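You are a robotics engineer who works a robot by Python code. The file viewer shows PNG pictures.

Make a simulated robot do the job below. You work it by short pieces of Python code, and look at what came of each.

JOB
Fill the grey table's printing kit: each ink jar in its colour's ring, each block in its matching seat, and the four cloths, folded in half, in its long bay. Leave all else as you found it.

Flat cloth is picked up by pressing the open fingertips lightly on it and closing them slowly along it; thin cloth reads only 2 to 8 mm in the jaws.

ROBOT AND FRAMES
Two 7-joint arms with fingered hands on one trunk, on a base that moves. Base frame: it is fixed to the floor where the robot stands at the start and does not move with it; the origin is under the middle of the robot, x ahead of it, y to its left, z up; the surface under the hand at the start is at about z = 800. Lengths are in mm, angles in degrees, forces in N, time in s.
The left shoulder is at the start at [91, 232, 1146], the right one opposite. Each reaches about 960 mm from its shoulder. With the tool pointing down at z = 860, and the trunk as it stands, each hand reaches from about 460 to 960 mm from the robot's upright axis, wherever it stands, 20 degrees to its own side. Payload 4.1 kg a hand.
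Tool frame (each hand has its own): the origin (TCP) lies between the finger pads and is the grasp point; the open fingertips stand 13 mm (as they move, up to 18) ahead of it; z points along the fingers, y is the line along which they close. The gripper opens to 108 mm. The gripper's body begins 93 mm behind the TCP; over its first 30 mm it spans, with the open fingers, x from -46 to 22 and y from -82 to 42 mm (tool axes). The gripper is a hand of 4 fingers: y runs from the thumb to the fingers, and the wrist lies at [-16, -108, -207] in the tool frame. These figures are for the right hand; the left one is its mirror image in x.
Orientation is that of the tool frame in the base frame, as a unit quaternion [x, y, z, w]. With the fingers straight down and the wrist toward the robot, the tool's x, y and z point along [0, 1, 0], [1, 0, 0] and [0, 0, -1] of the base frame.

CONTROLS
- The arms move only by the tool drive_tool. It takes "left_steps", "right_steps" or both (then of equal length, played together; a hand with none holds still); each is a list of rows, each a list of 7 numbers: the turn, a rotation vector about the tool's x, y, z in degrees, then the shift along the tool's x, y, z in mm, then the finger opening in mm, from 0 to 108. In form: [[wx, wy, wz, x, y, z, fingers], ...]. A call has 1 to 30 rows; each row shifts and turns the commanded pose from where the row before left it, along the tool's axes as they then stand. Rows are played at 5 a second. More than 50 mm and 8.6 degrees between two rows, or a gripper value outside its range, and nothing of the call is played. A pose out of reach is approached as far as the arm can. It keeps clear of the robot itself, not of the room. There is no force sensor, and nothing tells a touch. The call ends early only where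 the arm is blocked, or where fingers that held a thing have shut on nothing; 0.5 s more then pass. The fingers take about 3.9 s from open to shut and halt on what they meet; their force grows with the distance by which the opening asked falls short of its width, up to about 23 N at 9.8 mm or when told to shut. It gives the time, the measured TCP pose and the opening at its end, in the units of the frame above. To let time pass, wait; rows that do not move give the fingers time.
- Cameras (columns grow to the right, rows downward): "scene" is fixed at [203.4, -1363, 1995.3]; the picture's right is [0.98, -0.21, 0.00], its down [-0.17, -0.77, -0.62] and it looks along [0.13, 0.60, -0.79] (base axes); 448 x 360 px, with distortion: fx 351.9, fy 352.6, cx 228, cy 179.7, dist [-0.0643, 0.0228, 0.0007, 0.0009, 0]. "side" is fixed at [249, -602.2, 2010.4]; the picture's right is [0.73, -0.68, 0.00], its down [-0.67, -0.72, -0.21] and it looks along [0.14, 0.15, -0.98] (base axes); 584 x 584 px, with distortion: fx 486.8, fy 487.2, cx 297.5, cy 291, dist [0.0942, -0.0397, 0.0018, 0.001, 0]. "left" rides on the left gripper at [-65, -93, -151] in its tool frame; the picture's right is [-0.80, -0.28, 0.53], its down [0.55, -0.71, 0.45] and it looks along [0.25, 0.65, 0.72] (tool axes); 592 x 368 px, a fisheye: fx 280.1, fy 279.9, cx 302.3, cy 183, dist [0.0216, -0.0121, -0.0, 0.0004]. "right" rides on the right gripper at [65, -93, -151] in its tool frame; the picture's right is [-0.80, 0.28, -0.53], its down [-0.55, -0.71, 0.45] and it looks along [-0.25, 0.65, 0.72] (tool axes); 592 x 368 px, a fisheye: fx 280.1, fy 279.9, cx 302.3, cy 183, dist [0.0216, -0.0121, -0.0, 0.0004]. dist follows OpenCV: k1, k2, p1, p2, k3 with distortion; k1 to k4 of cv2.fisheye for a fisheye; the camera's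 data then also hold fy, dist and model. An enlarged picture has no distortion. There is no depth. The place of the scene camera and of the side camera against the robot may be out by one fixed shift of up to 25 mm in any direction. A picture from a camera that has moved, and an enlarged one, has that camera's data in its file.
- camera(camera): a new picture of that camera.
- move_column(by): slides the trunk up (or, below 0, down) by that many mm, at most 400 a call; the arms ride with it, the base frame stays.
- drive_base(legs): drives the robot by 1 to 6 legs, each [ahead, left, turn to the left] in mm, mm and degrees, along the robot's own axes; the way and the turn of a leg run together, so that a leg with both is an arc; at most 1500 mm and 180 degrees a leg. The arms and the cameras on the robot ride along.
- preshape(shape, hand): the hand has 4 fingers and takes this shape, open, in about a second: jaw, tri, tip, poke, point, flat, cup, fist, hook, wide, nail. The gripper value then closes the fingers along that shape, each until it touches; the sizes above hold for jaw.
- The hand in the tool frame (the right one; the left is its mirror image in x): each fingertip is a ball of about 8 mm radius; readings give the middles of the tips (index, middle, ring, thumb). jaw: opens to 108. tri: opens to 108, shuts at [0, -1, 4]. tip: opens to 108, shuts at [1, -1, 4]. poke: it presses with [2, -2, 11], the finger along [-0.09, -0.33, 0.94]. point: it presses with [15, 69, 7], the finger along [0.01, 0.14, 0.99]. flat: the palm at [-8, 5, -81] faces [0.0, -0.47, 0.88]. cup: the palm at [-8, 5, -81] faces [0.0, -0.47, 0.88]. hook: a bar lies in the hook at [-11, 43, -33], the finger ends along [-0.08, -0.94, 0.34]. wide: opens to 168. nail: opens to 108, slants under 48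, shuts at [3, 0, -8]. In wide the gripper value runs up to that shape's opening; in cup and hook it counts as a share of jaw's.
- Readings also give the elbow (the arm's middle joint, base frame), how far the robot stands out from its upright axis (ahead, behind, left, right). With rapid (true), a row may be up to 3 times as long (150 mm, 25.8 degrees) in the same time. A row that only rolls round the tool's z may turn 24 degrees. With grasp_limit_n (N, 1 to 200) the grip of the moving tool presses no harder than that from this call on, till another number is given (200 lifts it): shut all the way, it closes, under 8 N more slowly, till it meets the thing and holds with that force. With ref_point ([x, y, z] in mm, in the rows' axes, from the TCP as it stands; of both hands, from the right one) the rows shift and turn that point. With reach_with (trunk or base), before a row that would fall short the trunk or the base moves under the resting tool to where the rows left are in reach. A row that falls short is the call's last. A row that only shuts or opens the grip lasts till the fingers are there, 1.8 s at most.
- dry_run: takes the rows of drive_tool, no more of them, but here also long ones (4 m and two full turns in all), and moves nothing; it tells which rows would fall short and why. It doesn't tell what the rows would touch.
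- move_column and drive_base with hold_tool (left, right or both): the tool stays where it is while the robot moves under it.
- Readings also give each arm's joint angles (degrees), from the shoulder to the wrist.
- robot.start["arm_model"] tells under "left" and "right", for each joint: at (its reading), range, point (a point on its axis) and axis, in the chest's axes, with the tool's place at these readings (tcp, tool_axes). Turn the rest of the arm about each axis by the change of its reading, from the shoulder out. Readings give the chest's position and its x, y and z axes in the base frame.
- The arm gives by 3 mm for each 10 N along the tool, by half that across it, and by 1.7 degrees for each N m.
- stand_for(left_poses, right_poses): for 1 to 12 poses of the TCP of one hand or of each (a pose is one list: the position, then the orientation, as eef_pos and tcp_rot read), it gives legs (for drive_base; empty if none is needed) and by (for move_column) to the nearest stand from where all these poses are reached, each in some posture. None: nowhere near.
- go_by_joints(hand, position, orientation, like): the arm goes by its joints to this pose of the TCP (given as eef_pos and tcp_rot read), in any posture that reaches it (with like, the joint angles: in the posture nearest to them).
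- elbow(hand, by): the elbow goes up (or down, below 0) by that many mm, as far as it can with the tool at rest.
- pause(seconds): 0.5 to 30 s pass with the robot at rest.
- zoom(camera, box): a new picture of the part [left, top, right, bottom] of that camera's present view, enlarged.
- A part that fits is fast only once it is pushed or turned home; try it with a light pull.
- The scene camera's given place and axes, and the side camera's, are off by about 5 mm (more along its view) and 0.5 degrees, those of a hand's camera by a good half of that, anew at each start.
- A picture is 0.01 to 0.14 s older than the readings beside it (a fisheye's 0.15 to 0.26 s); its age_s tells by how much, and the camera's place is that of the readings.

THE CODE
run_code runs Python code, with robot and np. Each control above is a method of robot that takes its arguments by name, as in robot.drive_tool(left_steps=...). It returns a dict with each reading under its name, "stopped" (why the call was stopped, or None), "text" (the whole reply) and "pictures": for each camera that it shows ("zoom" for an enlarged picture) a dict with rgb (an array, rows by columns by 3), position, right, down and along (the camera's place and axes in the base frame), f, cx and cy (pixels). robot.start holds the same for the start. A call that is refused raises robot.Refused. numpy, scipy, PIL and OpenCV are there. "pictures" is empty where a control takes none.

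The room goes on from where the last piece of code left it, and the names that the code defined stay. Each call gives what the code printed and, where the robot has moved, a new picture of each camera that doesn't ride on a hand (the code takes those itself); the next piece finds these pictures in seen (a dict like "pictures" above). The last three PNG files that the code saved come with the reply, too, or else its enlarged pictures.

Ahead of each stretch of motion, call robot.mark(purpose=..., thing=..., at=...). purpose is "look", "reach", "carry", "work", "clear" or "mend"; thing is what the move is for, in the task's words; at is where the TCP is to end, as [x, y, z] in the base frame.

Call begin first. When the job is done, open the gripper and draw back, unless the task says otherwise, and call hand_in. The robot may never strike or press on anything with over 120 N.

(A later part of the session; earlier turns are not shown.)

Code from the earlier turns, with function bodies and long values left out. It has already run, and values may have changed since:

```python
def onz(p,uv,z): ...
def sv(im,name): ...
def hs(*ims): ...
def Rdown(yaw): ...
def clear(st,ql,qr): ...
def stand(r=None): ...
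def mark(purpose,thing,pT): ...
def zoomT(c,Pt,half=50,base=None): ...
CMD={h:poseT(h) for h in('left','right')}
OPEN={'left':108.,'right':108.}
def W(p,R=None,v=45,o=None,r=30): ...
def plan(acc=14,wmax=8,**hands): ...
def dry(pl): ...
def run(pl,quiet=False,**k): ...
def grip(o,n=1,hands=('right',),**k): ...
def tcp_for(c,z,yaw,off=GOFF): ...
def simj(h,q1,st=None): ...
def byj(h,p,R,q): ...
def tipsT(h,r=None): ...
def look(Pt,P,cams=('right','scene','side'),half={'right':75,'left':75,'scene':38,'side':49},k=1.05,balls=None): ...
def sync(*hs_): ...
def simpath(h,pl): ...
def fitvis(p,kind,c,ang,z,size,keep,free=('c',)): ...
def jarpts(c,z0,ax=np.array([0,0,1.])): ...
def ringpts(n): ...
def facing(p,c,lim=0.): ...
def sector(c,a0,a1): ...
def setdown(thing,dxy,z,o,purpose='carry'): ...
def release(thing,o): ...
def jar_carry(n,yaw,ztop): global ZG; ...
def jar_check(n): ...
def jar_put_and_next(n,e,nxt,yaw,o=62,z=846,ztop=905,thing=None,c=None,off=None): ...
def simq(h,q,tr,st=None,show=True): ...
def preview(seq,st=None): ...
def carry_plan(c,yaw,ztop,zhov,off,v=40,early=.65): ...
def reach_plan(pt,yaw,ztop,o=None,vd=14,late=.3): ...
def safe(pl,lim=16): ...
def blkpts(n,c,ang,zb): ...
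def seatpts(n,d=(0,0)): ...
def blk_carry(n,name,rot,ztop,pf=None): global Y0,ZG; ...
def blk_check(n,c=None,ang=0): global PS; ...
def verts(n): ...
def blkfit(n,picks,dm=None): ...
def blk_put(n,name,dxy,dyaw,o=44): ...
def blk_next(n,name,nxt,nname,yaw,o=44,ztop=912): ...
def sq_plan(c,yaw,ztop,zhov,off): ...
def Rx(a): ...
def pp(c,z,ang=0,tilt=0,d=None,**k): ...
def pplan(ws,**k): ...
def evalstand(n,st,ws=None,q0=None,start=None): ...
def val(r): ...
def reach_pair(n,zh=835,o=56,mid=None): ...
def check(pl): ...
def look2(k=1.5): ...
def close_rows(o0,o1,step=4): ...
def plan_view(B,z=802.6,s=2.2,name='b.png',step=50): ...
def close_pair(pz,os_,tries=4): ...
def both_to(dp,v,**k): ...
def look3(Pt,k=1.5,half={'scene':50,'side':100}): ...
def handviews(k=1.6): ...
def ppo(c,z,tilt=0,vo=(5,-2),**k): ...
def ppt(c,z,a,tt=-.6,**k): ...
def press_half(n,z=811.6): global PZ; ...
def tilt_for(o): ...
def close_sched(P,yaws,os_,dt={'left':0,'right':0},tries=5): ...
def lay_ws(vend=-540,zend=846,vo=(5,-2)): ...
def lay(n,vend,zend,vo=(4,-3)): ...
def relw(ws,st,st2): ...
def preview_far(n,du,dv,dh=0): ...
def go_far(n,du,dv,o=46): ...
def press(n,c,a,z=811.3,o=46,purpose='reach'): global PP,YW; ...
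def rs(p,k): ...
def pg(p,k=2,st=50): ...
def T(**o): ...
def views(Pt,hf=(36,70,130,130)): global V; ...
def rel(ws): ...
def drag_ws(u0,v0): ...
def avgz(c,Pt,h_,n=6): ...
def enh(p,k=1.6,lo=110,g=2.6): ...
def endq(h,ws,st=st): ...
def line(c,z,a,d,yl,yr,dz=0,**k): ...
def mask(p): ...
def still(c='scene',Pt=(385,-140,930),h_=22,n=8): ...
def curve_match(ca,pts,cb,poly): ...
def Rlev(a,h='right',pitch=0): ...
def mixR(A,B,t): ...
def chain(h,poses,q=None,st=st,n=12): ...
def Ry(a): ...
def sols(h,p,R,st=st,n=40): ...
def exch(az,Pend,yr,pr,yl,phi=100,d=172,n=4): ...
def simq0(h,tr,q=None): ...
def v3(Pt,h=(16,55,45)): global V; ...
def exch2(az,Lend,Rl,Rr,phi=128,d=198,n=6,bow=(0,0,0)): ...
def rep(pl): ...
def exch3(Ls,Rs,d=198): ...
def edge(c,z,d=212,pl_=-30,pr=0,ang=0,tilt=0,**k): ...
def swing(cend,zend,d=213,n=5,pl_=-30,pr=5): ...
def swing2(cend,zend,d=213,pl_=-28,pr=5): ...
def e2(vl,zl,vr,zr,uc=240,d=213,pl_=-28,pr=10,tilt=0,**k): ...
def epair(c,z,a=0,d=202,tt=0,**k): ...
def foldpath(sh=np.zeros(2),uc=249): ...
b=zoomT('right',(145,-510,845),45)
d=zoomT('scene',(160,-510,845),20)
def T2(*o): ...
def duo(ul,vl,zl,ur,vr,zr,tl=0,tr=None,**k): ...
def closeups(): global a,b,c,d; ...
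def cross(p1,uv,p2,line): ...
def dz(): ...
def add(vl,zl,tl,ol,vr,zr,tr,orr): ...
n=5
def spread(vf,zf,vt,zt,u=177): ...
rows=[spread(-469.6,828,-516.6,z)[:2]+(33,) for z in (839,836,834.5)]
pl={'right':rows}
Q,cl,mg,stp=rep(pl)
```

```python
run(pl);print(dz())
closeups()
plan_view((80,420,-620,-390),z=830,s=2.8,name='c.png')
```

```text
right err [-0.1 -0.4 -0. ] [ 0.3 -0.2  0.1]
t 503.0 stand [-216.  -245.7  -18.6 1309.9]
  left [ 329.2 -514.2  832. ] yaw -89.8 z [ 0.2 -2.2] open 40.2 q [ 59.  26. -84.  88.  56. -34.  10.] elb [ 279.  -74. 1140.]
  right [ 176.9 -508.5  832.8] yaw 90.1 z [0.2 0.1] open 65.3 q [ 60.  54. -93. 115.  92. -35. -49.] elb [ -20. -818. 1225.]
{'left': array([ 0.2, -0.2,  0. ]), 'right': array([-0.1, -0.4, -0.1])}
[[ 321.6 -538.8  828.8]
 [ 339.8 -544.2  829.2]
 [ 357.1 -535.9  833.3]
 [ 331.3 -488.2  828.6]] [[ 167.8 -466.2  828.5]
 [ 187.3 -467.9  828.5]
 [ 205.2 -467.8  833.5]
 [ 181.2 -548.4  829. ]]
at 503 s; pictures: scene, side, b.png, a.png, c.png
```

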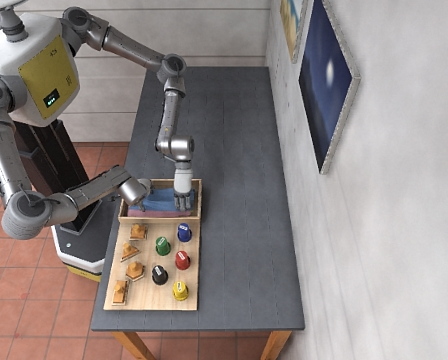

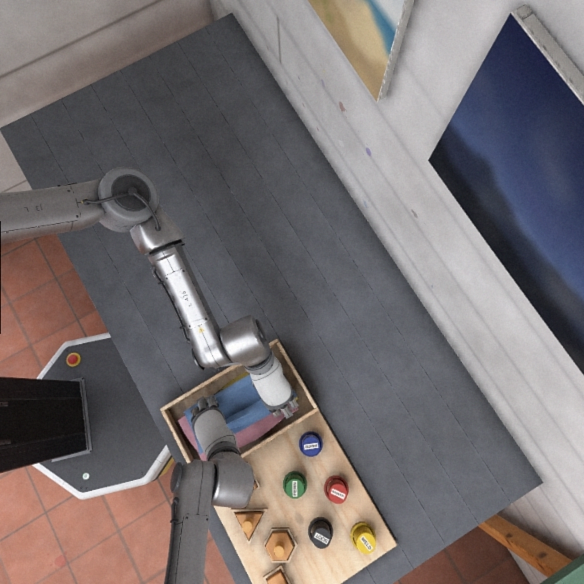

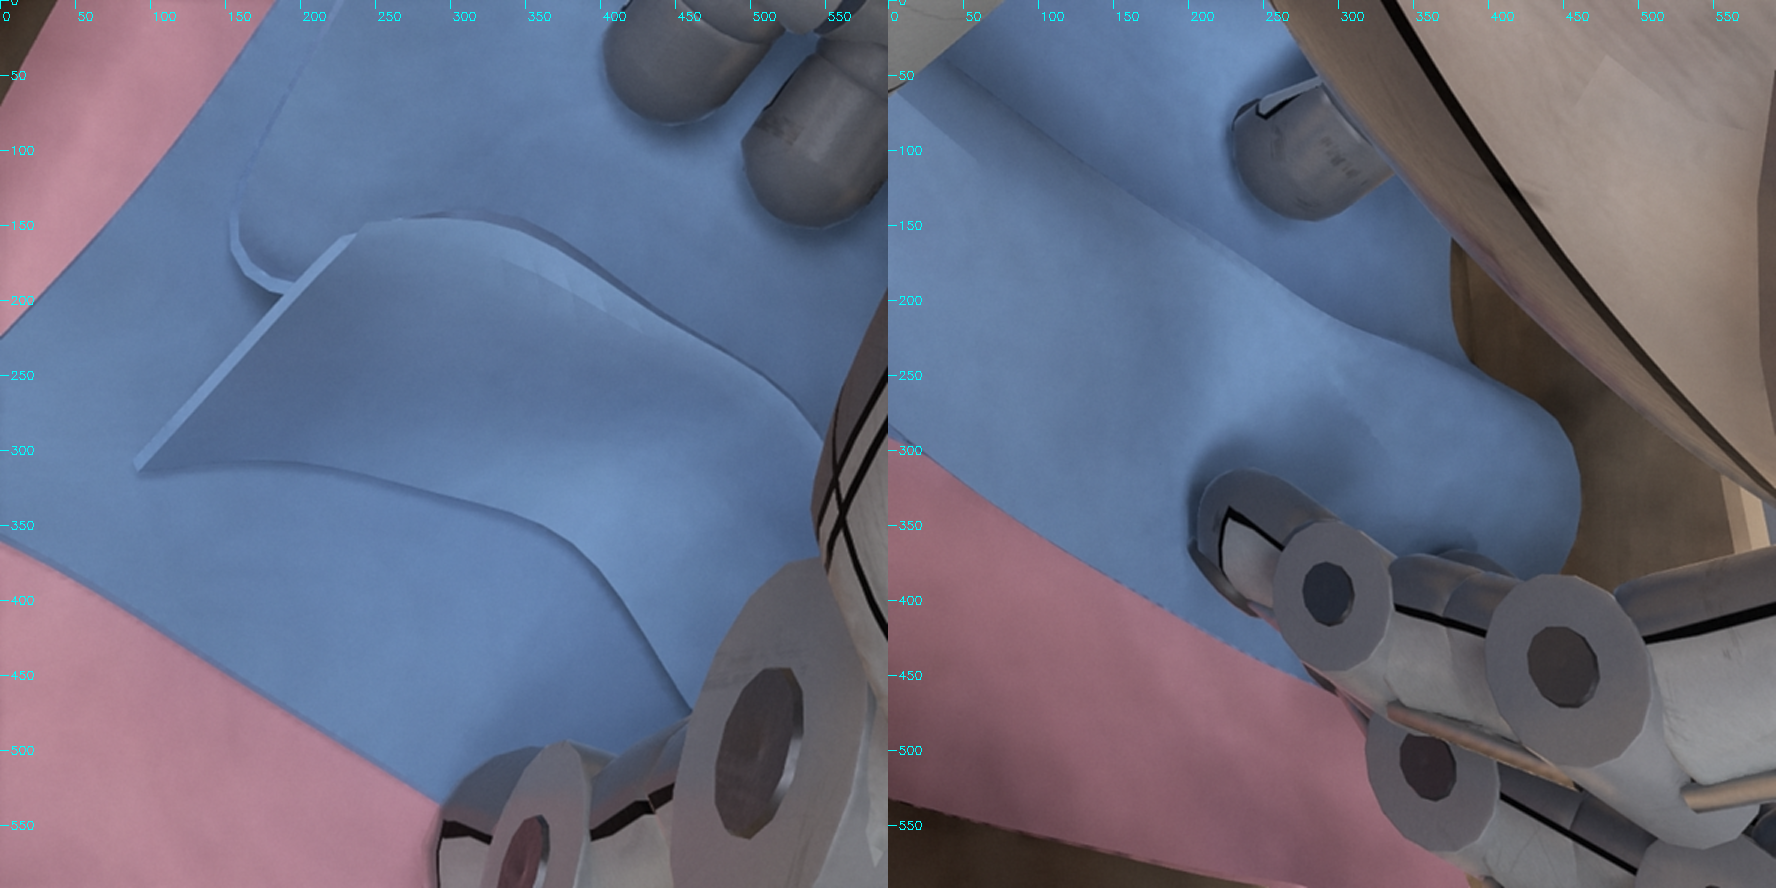

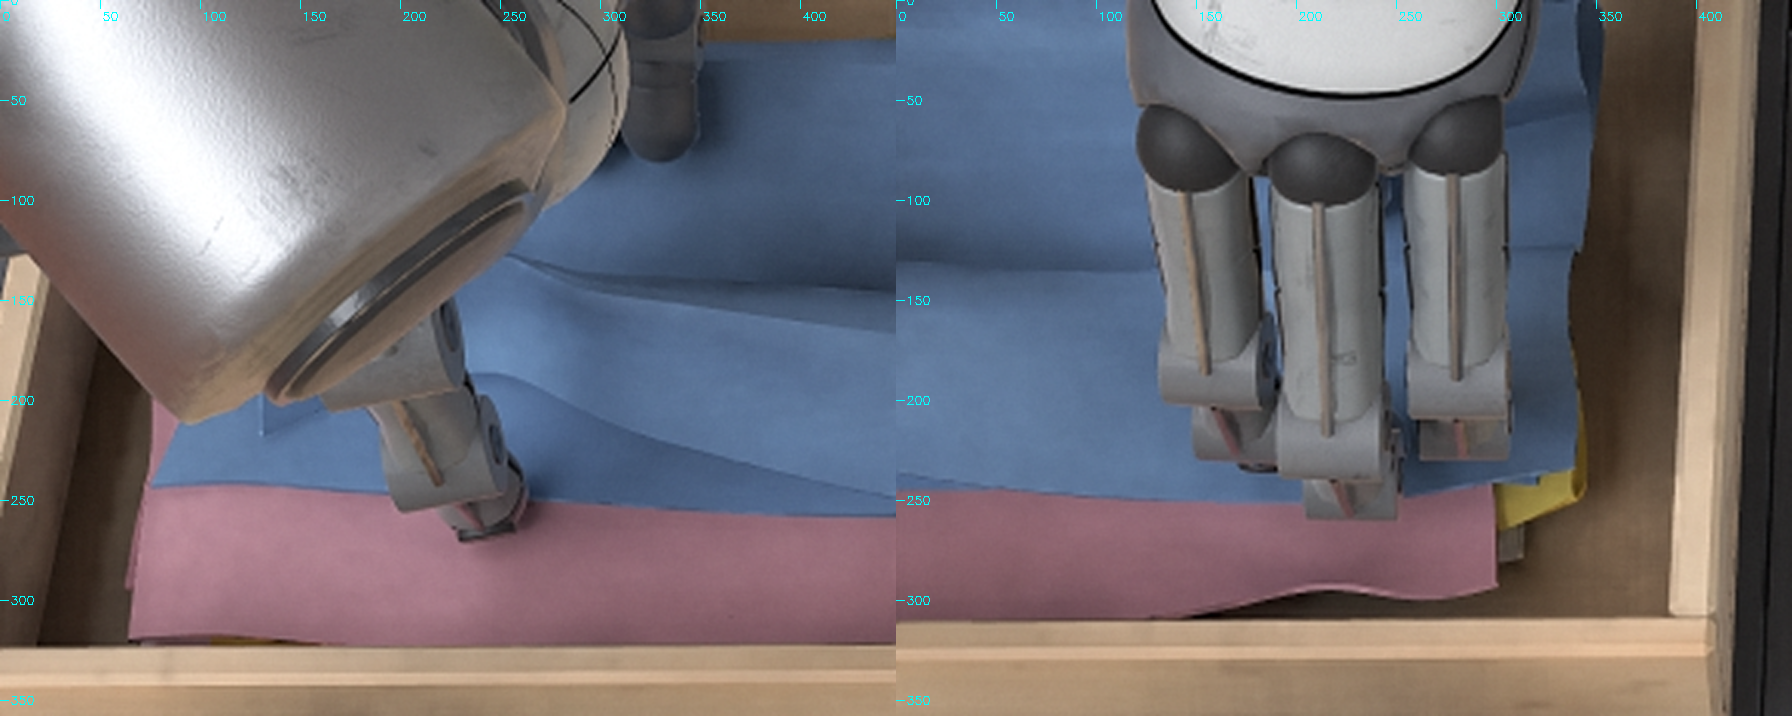

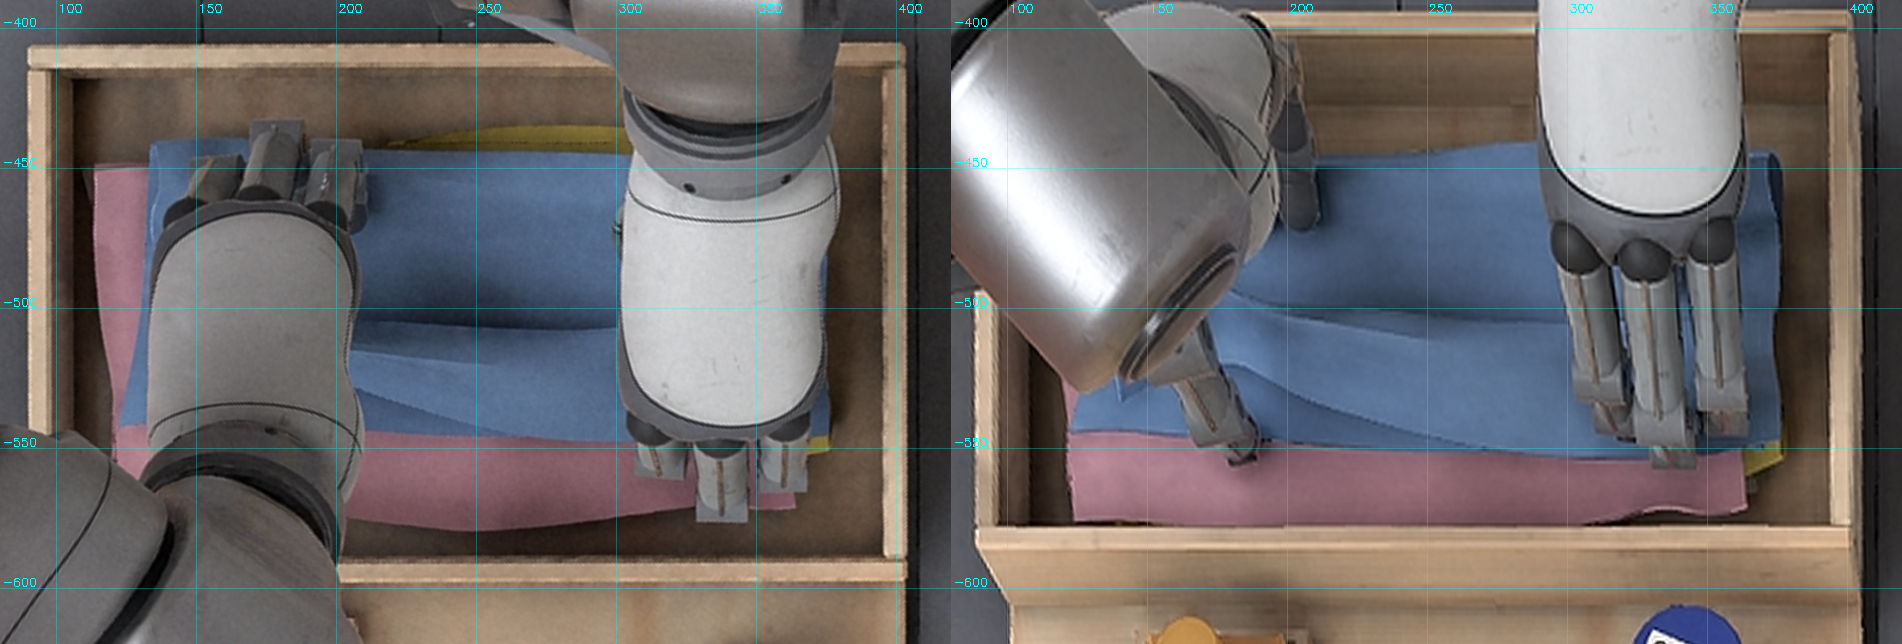

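```python
print('flap corner',T2((b,(92,313)),(d,(131,217))))
for nm,uv,z in [('lower bend',(155,160),825),('bend2',(190,195),829),('crest end',(235,157),838),('crest',(340,150),836),('crest',(440,215),835),('crest',(530,275),835),('edge',(200,308),827),('edge',(350,348),828),('edge',(400,395),827),('edge',(458,475),825),('bottom',(0,362),825),('bottom',(290,535),823)]:
    print(nm,onz(b,np.array([uv],float),z)[0].round(1))
e=zoomT('left',(200,-515,830),55);f_=zoomT('side',(250,-500,830),45)
sv(hs(pg(e,1.6),pg(f_,1.6)),'a.png')
```

```text
flap corner (array([ 139.1, -531.7,  825.1]), array([1.4, 1.4]))
lower bend [ 136.5 -510.5  825. ]
bend2 [ 142.  -514.5  829. ]
crest end [ 143.1 -511.7  838. ]
crest [ 156.1 -500.9  836. ]
crest [ 173.4 -500.3  835. ]
crest [ 189.4 -500.7  835. ]
edge [ 150.1 -526.3  827. ]
edge [ 170.5 -521.   828. ]
edge [ 180.  -522.6  827. ]
edge [ 192.7 -527.3  825. ]
bottom [ 131.7 -543.7  825. ]
bottom [ 173.8 -544.3  823. ]
at 503 s; pictures: a.png
```

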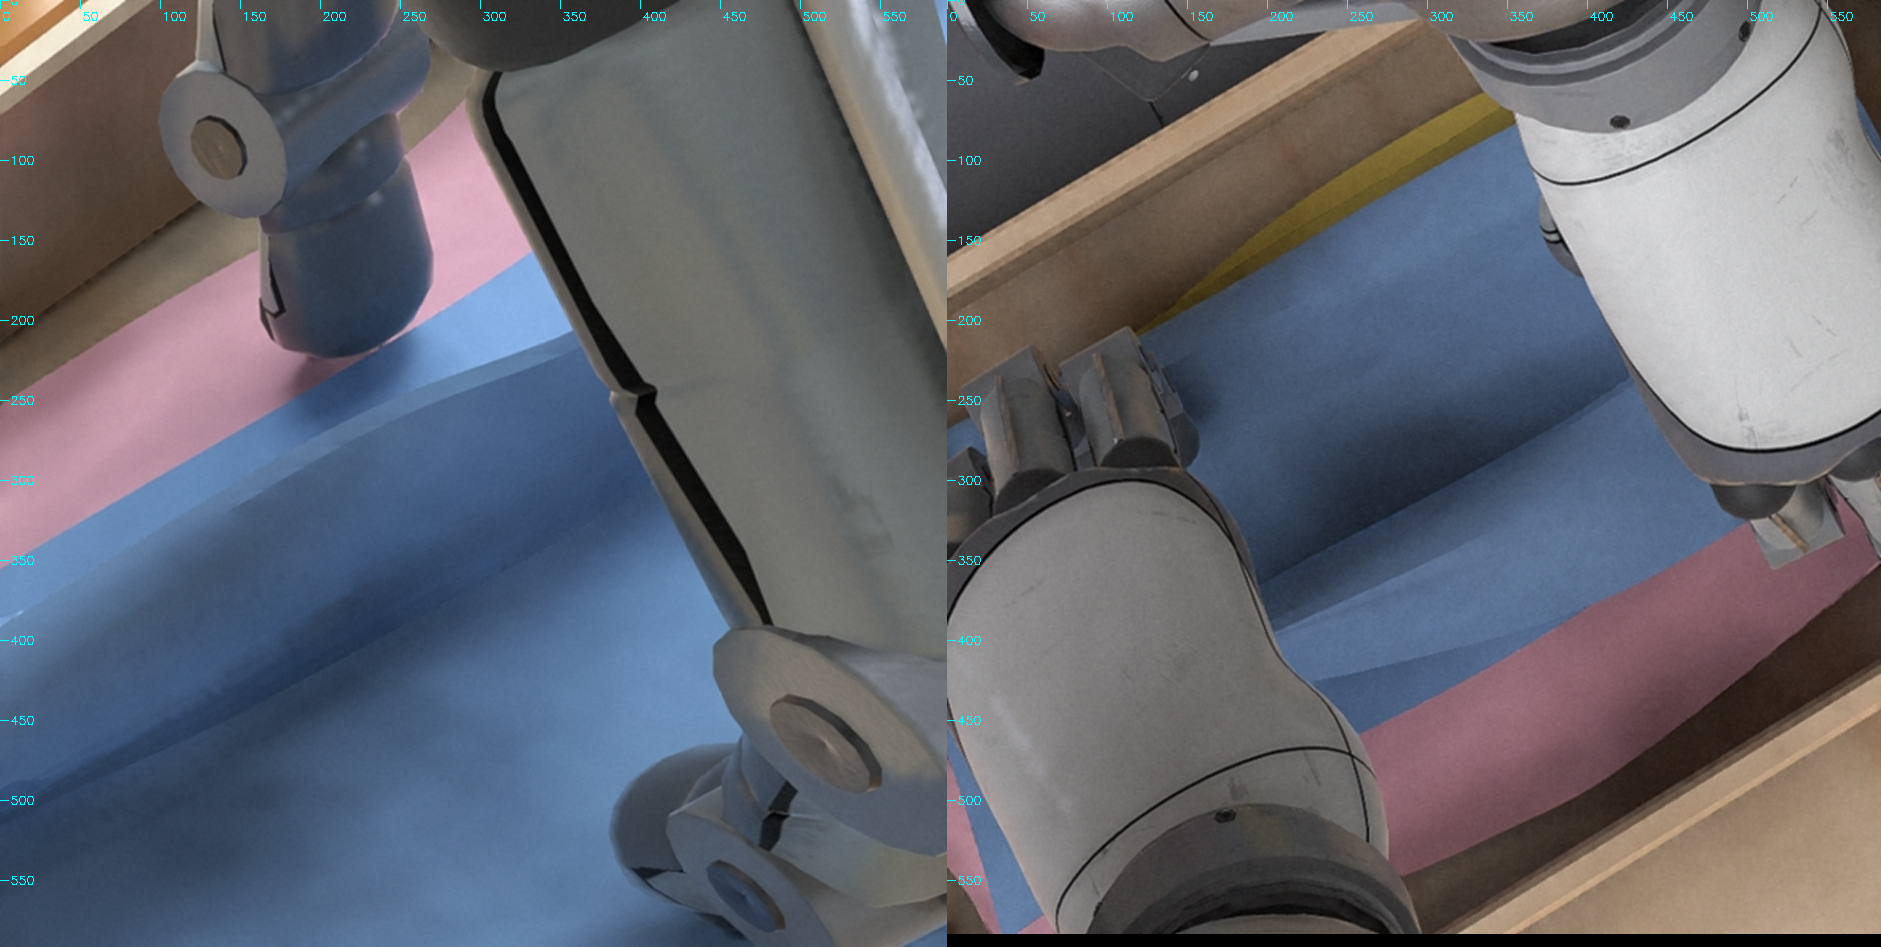

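```python
mark('mend','blue cloth',(232,-499,831))
RL=lambda t: Rx(t)@Rdown(-90)
RR=lambda t: Rx(t)@Rdown(90)
# 1: left re-spreads where it stands while the right rises
pl1=pplan([(W([329,-515,832],RL(-2.5),v=8,o=54,r=0),W([177,-508,856],RR(0),v=8,o=63,r=0))],acc=5)
Q,cl,mg,stp=rep(pl1);print(stp)
sv_=dict(CMD),dict(OPEN)
ws=[(W([329,-515,832],RL(-2.5),v=10,o=54,r=2),W([177,-508,862],RR(0),v=10,o=63,r=15)),
    (W([327,-514,856],RL(-2.5),v=30,o=54,r=8),W([172,-540,950],RR(0),v=30,o=63,r=40)),
    (W([262,-502,858],RL(-2.5),v=40,o=34,r=10),W([190,-720,1010],RR(0),v=40,o=63,r=20)),
    (W([232,-499,852],RL(-2),v=25,o=34,r=8),W([195,-760,1015],RR(0),v=25,o=63,r=5)),
    (W([232,-499,838],RL(-2),v=8,o=34,r=0),W([196,-765,1015],RR(0),v=8,o=63,r=0))]
pl=pplan(ws);Q,cl,mg,stp=rep(pl);print(stp)
print([int(clear(stand(),a_,b_)[0]) for a_,b_ in zip(Q['left'],Q['right'])])
```

```text
n 4 step [0. 0. 0. 1. 1. 0. 1.] min [ 58.  25. -84.  87.  56. -34.  10.] max [ 59.  26. -84.  88.  56. -34.  10.] err 0.2 end [ 58.  25. -84.  87.  56. -34.  10.]
  n 4 step [1. 1. 0. 1. 1. 0. 0.] min [ 60.  54. -93. 115.  92. -36. -49.] max [ 61.  56. -92. 117.  94. -35. -48.] err 0.1 end [ 61.  56. -92. 117.  94. -36. -48.]
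  clear [ 60 247 357] margin [48, 27]
0.8237221924050999
  n 16 step [1. 1. 0. 2. 3. 2. 2.] min [ 50.  25. -84.  87.  37. -45.  10.] max [ 59.  28. -82. 104.  56. -34.  25.] err 0.1 end [ 50.  27. -83. 103.  37. -44.  25.]
  n 16 step [2. 3. 2. 5. 6. 5. 7.] min [ 60.  54. -93.  95.  92. -70. -88.] max [ 68.  77. -76. 123. 131. -35. -48.] err 0.2 end [ 67.  76. -76.  95. 131. -70. -88.]
  clear [ 60 207 357] margin [40, 21]
6.767046185526532
[62, 63, 61, 60, 61, 69, 81, 85, 87, 99, 120, 148, 174, 194, 210, 216, 220]
at 503 s; pictures: none, as the robot has not moved
```

```python
run(pl);print(dz());print(tipsT('left'))
views((251,-500,835),hf=(42,70,130,130))
plan_view((80,420,-620,-390),z=828,s=2.8,name='c.png')
```

```text
left err [ 0.5  0.1 -1.4] [-0.3 -0.1  0.2]
  right err [ 0.3 -0.4 -0.7] [0.1 0.1 0.1]
t 506.7 stand [-216.  -245.7  -18.6 1309.5]
  left [ 232.5 -498.9  836.6] yaw -89.8 z [ 0.1 -2.3] open 33.2 q [ 50.  27. -82. 104.  36. -44.  24.] elb [ 252.  -43. 1095.]
  right [ 196.3 -765.4 1014.3] yaw 90.1 z [-0.1  0.1] open 63.5 q [ 67.  77. -75.  96. 130. -70. -87.] elb [-114. -870. 1339.]
{'left': array([ 0.5,  0.1, -1.4]), 'right': array([ 0.3, -0.4, -0.7])}
[[ 224.3 -524.   833.3]
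 [ 242.7 -523.1  833.9]
 [ 260.6 -524.9  837.2]
 [ 235.2 -473.4  832.8]]
at 507 s; pictures: scene, side, a.png, b.png, c.png
```

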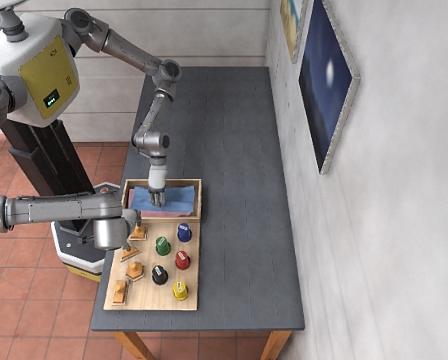

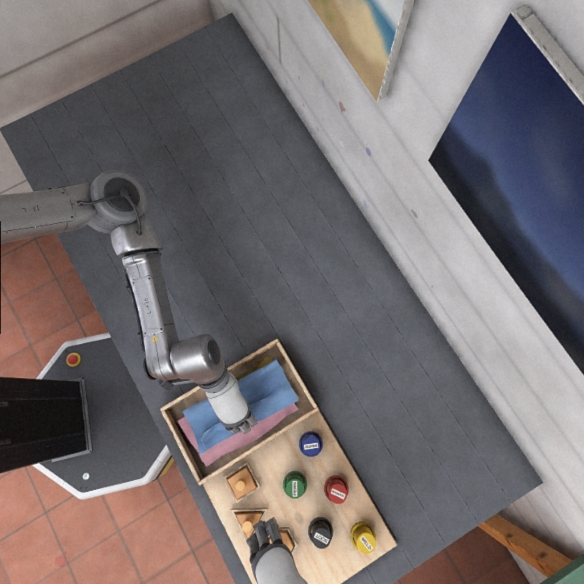

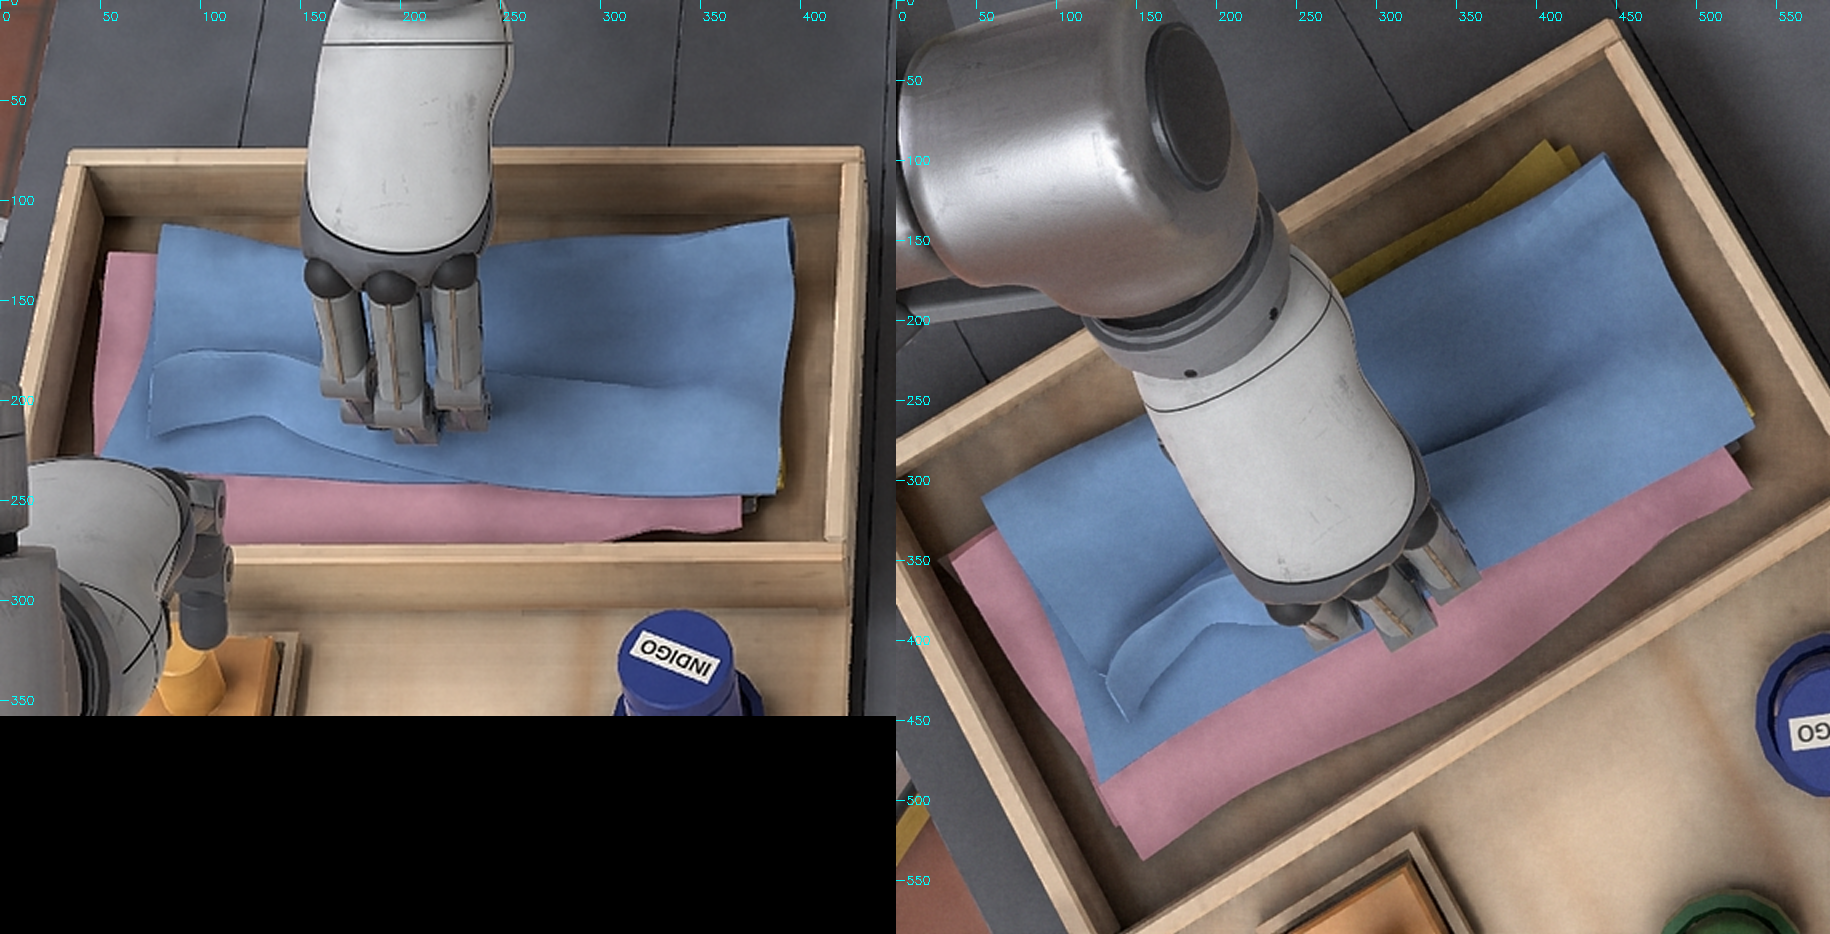

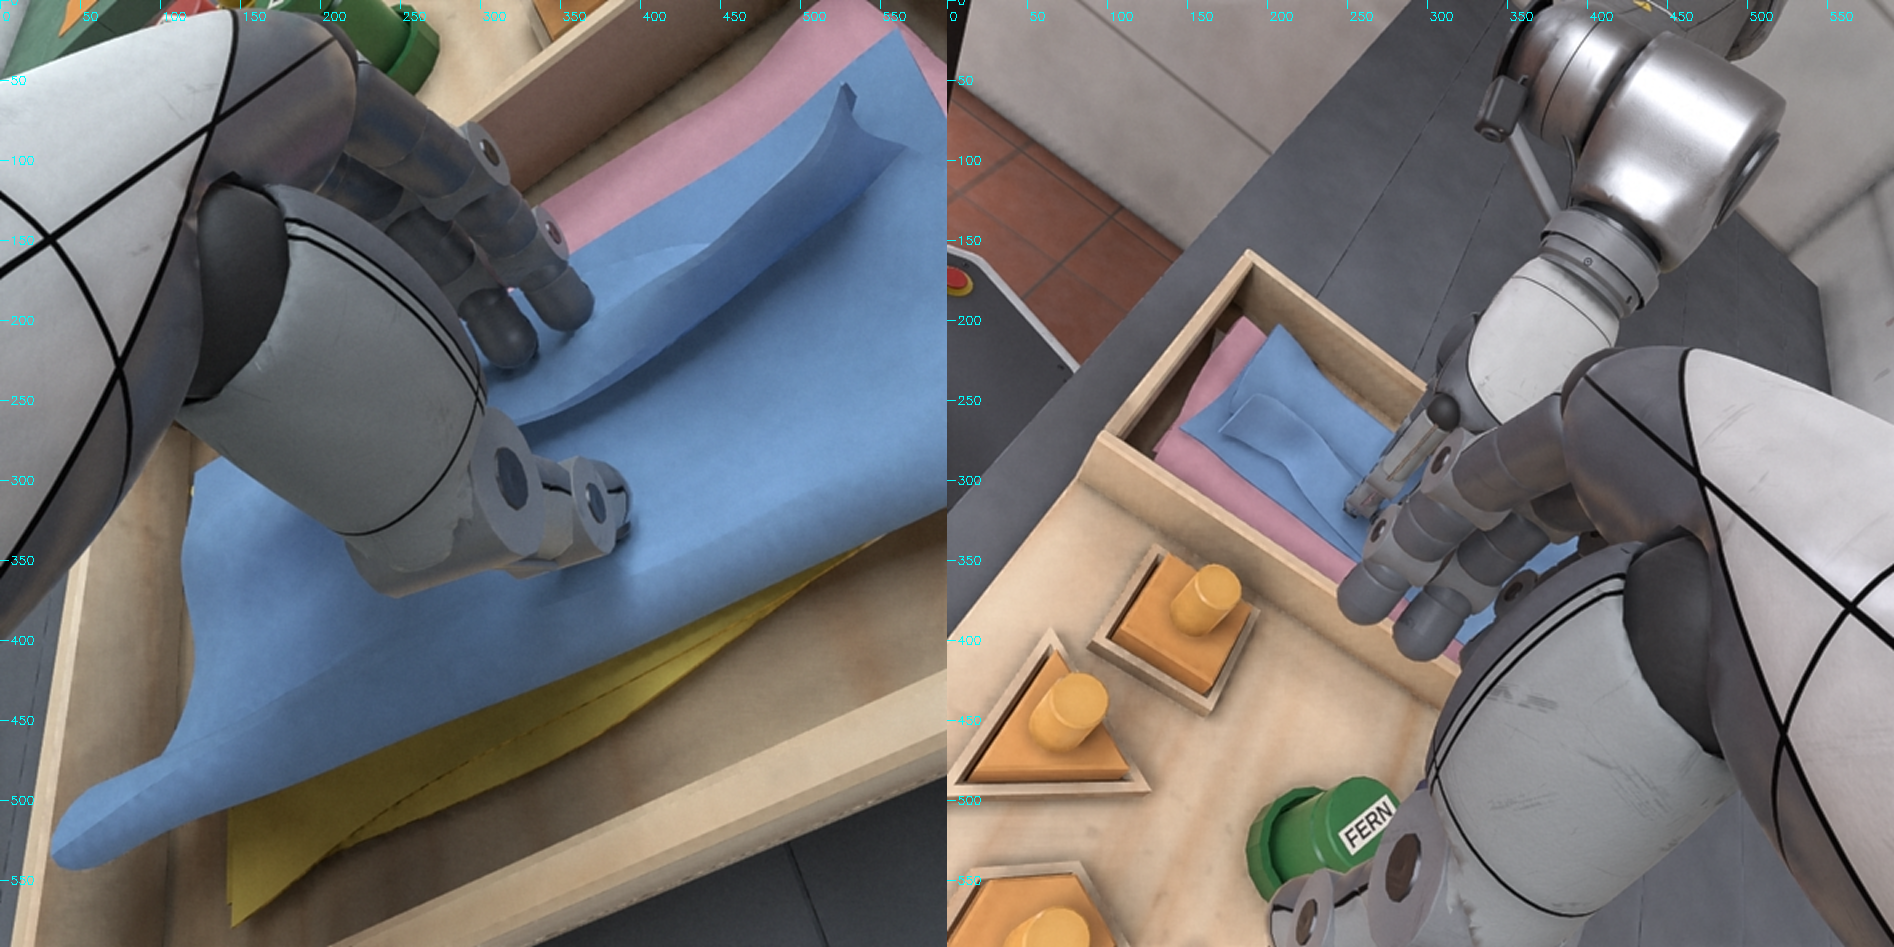

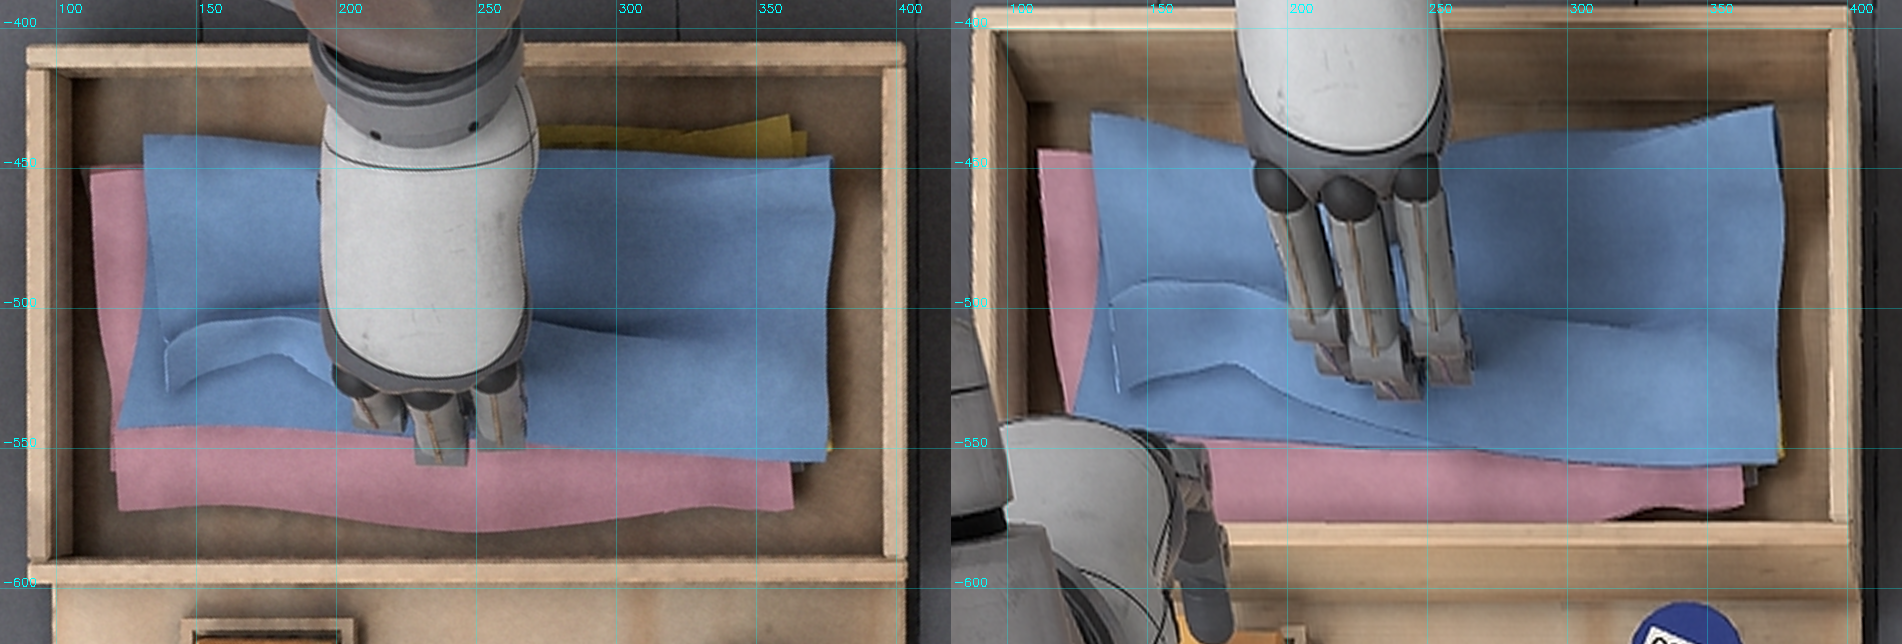

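```python
def hold_r(n): return [CMD['right']+(OPEN['right'],)]*n
def lspread(u,v,z,o0,do,t=-2,pre=(),n=5):
    rows=[(np.array([u,v,zz],float),RL(t),o0) for zz in pre]
    for s in np.arange(1,n+1)/n: rows.append((np.array([u,v-do*s/2,z],float),RL(t),o0+do*s))
    return {'left':rows,'right':hold_r(len(rows))}
pl=lspread(232,-499,831.3,34,20,t=-1,pre=(834,831.5,831.3))
run(pl);print(dz());print(tipsT('left'))
views((251,-500,835),hf=(42,70,130,130))
plan_view((80,420,-620,-390),z=828,s=2.8,name='c.png')
```

```text
left err [ 0.2 -0.2  0.6] [-0.3 -0.1  0.4]
  right err [ 0.2 -0.3 -0.7] [-0.   0.1  0.1]
t 508.8 stand [-216.  -245.7  -18.6 1309.5]
  left [ 232.2 -509.2  831.9] yaw -89.6 z [ 0.1 -1.3] open 58.6 q [ 51.  25. -83. 101.  37. -44.  24.] elb [ 252.  -57. 1095.]
  right [ 196.2 -765.3 1014.3] yaw 90.1 z [-0.1 -0. ] open 63.5 q [ 67.  76. -75.  96. 130. -70. -86.] elb [-113. -869. 1339.]
{'left': array([ 0.2, -0.2,  0.6]), 'right': array([ 0.2, -0.3, -0.7])}
[[ 223.5 -548.2  828.9]
 [ 242.4 -547.4  828.3]
 [ 260.1 -543.5  832.3]
 [ 235.1 -473.6  827.5]]
at 510 s; pictures: scene, side, a.png, b.png, c.png
```

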